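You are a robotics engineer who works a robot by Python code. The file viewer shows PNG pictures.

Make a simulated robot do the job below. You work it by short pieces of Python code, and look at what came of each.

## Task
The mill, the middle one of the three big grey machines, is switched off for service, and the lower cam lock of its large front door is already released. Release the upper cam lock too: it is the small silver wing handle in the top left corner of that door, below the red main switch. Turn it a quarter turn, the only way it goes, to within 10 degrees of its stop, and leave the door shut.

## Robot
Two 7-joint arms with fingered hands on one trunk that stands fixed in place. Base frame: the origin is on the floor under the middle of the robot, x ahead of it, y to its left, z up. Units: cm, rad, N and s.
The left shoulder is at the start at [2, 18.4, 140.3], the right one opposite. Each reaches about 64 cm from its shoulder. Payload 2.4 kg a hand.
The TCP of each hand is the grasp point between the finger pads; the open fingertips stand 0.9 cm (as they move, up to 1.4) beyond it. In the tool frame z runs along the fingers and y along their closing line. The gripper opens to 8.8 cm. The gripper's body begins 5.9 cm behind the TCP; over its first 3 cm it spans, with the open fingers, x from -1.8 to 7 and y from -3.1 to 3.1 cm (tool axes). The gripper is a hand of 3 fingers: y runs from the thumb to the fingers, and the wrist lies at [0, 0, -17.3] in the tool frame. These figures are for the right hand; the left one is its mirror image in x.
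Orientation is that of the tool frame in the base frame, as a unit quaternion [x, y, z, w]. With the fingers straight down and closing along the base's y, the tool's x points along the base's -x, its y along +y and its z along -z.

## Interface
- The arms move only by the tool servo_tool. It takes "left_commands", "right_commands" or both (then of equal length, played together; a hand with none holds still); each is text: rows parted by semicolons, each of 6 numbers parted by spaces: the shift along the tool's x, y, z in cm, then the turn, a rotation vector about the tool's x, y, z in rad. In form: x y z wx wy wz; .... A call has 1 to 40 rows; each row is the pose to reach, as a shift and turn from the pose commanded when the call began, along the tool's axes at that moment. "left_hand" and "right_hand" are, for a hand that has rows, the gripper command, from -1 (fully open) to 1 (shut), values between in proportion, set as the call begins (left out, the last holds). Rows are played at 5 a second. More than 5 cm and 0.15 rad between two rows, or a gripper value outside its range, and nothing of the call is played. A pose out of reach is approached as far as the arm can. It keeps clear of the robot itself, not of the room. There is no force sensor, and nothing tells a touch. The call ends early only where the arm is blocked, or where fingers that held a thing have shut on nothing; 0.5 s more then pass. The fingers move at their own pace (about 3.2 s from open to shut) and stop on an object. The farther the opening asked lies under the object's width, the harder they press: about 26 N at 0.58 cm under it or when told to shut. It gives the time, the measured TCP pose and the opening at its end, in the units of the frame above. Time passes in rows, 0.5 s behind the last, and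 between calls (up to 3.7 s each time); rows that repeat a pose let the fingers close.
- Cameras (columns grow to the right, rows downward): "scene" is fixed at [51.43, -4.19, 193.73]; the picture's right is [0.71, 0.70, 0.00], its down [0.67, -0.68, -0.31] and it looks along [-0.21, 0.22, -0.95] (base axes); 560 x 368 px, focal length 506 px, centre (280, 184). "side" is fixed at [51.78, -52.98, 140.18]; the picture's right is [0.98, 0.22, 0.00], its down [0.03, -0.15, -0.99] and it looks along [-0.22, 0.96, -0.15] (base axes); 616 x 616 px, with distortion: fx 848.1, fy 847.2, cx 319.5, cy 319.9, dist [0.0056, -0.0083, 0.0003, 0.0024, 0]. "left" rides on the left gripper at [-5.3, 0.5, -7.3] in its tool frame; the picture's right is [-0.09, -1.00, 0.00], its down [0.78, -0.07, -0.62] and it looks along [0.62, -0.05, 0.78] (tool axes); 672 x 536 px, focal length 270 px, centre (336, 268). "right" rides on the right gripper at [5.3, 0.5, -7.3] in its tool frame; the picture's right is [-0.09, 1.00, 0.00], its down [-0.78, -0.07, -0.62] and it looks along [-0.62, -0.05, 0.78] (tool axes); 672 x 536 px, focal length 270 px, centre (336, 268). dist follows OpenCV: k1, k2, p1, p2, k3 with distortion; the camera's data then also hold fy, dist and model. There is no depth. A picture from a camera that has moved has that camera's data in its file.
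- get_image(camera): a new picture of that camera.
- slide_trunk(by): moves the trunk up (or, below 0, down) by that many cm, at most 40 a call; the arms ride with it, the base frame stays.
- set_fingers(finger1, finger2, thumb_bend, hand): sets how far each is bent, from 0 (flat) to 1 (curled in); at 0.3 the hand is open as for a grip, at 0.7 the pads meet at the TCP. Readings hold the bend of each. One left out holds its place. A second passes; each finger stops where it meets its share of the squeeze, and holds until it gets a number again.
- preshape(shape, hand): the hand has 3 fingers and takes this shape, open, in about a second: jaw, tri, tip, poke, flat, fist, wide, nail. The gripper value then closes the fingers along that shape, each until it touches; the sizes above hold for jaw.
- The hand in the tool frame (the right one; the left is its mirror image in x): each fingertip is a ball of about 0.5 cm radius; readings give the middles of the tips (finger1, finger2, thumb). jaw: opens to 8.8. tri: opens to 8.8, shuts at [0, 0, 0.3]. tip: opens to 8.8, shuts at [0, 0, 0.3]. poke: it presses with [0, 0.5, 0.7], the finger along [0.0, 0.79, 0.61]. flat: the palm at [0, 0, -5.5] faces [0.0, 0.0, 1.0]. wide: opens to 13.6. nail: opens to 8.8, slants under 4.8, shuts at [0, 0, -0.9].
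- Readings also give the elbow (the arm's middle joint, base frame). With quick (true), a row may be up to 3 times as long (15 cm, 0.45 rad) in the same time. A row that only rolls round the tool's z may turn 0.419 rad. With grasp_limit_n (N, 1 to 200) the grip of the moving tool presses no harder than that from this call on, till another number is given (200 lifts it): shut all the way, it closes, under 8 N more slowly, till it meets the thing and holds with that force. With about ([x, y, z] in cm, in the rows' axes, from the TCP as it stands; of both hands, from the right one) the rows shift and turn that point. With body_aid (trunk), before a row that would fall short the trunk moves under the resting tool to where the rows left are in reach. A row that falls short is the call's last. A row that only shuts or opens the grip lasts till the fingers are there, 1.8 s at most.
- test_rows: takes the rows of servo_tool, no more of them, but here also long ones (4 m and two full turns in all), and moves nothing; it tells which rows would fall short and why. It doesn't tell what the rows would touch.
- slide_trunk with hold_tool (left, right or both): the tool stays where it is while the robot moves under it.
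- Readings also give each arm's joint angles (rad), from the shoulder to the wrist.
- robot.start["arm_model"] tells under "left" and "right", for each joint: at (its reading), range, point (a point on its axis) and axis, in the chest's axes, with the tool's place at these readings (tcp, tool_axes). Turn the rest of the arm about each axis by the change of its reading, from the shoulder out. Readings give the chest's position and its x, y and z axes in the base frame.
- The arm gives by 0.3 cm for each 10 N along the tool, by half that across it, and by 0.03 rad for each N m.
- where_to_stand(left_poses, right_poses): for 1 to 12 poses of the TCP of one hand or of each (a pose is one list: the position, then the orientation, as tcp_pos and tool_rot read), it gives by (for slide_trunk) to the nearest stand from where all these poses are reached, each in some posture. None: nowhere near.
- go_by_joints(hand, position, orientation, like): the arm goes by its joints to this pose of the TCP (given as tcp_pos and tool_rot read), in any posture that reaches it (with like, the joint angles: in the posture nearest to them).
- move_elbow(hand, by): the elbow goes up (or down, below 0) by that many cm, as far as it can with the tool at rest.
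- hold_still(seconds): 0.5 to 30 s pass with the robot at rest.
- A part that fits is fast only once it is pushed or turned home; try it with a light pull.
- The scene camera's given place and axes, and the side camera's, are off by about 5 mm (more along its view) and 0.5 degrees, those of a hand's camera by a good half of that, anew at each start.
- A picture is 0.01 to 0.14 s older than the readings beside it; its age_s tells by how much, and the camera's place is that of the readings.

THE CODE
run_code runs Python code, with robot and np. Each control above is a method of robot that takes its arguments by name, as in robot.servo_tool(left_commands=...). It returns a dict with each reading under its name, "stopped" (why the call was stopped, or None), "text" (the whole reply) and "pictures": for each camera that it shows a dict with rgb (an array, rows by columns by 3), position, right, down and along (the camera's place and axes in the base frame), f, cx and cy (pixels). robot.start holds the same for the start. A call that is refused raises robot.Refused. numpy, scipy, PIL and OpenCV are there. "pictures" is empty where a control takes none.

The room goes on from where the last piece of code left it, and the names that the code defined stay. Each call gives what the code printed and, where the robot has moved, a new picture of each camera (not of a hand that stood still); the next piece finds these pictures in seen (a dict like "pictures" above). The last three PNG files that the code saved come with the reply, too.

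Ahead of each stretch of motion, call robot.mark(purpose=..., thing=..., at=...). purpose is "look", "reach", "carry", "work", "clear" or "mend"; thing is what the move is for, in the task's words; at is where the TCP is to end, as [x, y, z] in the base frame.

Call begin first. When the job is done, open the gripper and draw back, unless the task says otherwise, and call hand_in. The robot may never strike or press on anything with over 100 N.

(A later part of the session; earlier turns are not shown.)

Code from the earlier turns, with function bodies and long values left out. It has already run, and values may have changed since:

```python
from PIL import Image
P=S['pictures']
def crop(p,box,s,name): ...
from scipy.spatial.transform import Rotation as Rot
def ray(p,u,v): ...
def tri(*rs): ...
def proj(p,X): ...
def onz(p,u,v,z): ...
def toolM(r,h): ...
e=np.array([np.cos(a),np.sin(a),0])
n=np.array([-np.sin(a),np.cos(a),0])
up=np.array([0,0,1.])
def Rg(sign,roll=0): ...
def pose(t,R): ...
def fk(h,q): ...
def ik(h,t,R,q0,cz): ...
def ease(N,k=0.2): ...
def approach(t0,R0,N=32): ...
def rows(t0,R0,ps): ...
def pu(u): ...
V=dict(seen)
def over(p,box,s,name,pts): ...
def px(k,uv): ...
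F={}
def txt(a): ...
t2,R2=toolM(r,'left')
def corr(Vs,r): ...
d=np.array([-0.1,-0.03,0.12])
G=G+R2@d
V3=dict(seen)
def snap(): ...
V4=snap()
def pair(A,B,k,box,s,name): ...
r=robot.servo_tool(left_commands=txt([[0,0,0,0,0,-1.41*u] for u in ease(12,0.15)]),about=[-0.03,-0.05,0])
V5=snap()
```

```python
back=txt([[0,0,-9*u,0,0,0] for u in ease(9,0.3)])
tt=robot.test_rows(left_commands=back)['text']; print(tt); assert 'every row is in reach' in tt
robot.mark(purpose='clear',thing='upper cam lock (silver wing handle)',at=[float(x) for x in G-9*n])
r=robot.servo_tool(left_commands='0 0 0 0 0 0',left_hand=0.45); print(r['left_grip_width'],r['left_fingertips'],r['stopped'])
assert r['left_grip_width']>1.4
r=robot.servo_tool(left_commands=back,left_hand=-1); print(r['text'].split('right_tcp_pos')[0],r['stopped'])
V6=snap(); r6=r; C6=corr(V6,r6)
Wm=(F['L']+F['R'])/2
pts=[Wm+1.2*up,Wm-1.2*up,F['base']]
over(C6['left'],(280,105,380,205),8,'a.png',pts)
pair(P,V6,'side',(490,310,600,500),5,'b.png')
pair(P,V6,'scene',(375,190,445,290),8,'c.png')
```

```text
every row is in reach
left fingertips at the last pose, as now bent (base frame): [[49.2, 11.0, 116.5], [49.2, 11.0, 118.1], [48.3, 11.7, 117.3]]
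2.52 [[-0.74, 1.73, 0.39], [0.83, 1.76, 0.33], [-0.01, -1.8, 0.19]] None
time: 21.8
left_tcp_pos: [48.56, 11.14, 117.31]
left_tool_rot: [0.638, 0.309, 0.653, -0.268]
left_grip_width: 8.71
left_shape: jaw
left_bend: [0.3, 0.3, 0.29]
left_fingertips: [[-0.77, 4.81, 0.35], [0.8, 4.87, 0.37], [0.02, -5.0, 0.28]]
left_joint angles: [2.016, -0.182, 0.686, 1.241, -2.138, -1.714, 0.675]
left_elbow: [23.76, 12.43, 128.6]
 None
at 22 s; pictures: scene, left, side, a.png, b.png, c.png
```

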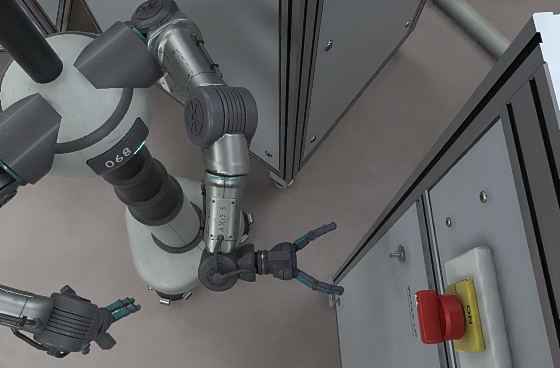

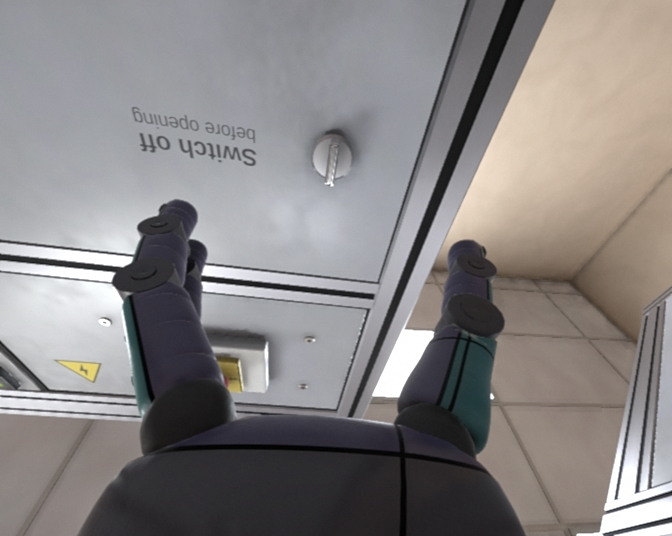

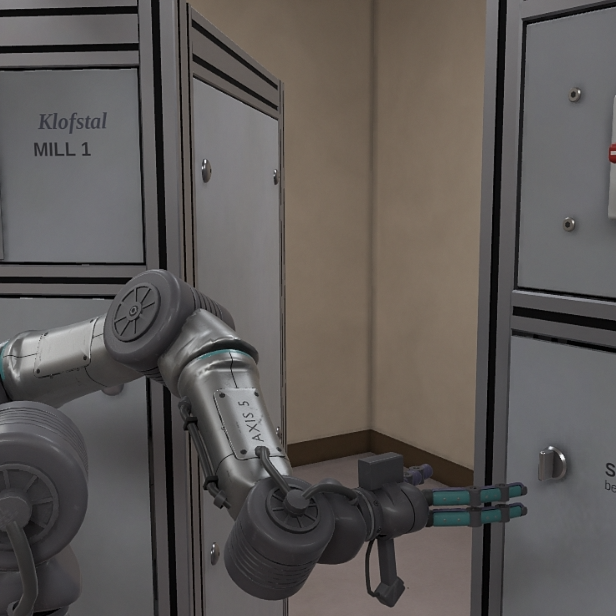

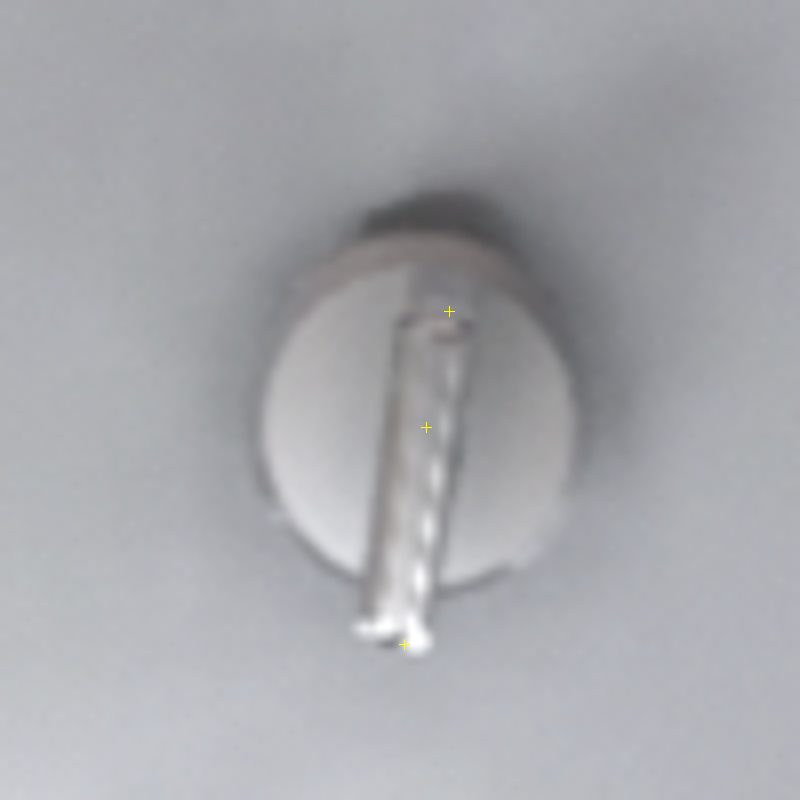

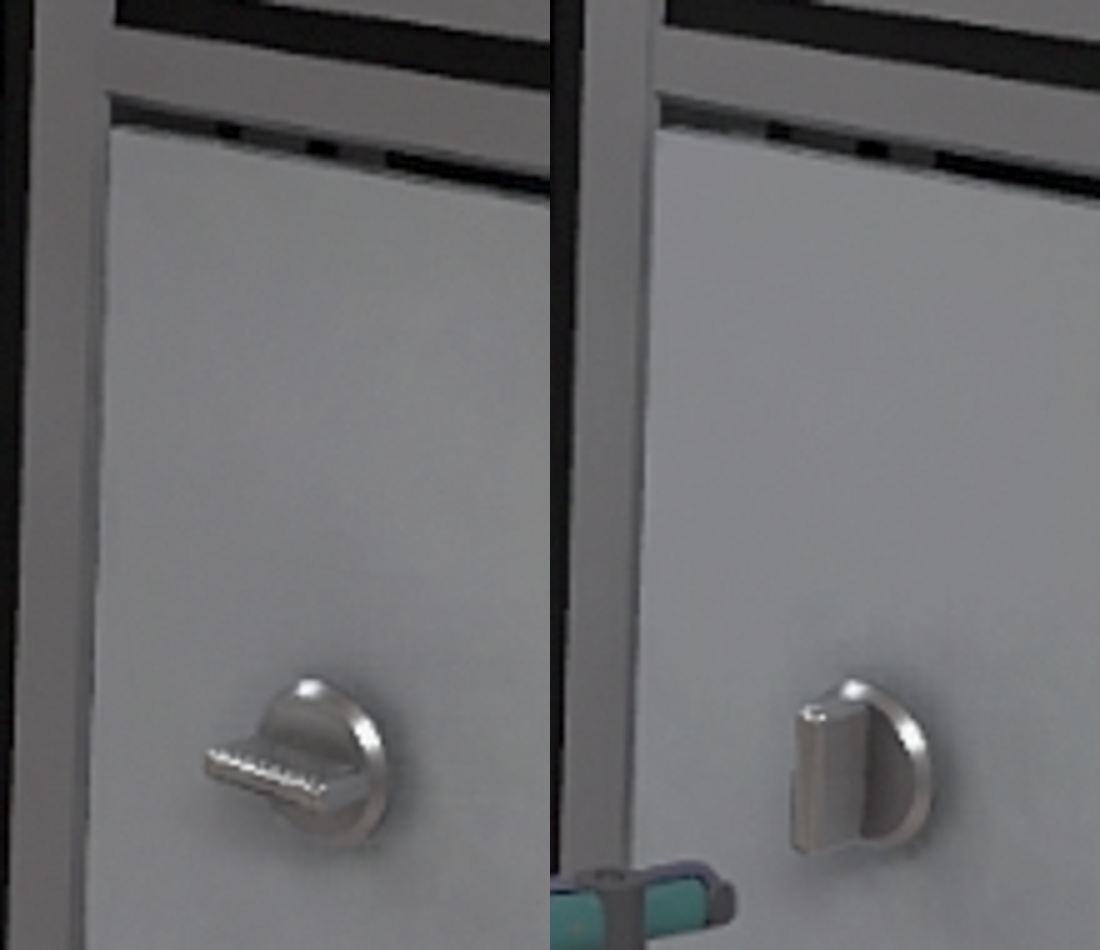

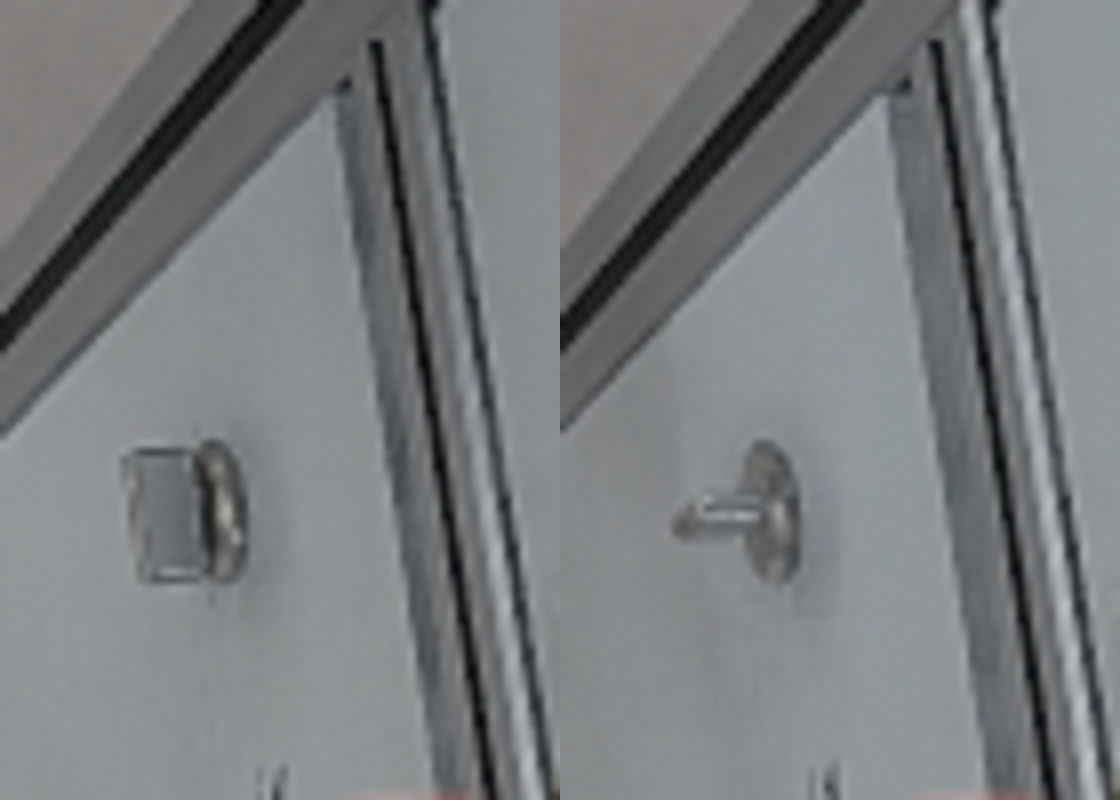

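```python
def edge(p):
    g=p['rgb'].astype(float).mean(2); out=[]
    for v in range(208,284):
        u0=375+(335+(v-190-95/8)*8*(437-335)/(790-95))/8
        us=np.arange(int(round(u0))-4,int(round(u0))+3); d=np.clip(-np.diff(g[v,us]),0,None)**2
        out.append(onz(p,((us[:-1]+.5)*d).sum()/d.sum(),v,127.5)@n)
    return np.median(out)
gi=robot.get_image(camera='scene'); print(gi.get('time'))
V7=snap()
for nm,X in(('start',P),('pre',V),('grip',V3),('probe',V4),('turned',V5),('released',V6),('now',V7)): print(nm,round(edge(X['scene'])-edge(P['scene']),3))
def onplane(p,u,v,X0):
    o,d=ray(p,u,v); return o+d*((X0-o)@n)/(d@n)
A=onplane(C6['left'],280+435/8-.5,105+325/8-.5,Wm);B=onplane(C6['left'],280+393/8-.5,105+638/8-.5,Wm)
print('wing angle',np.degrees(np.arctan2((B-A)@up,(B-A)@e)))
pair(V6,V7,'side',(490,310,600,500),4,'b.png')
```

```text
None
start 0.0
pre -0.001
grip -0.055
probe -0.089
turned -0.148
released -0.136
now -0.135
wing angle 89.88847422651672
at 22 s; pictures: b.png
```

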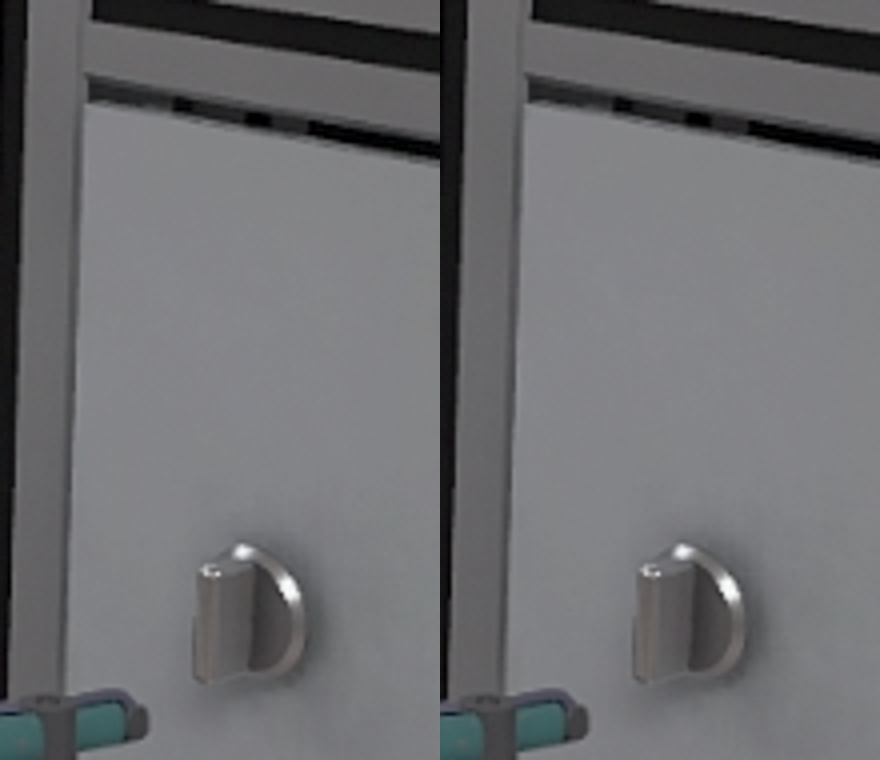

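Request:
hand_in()

```text
Handed in.
```

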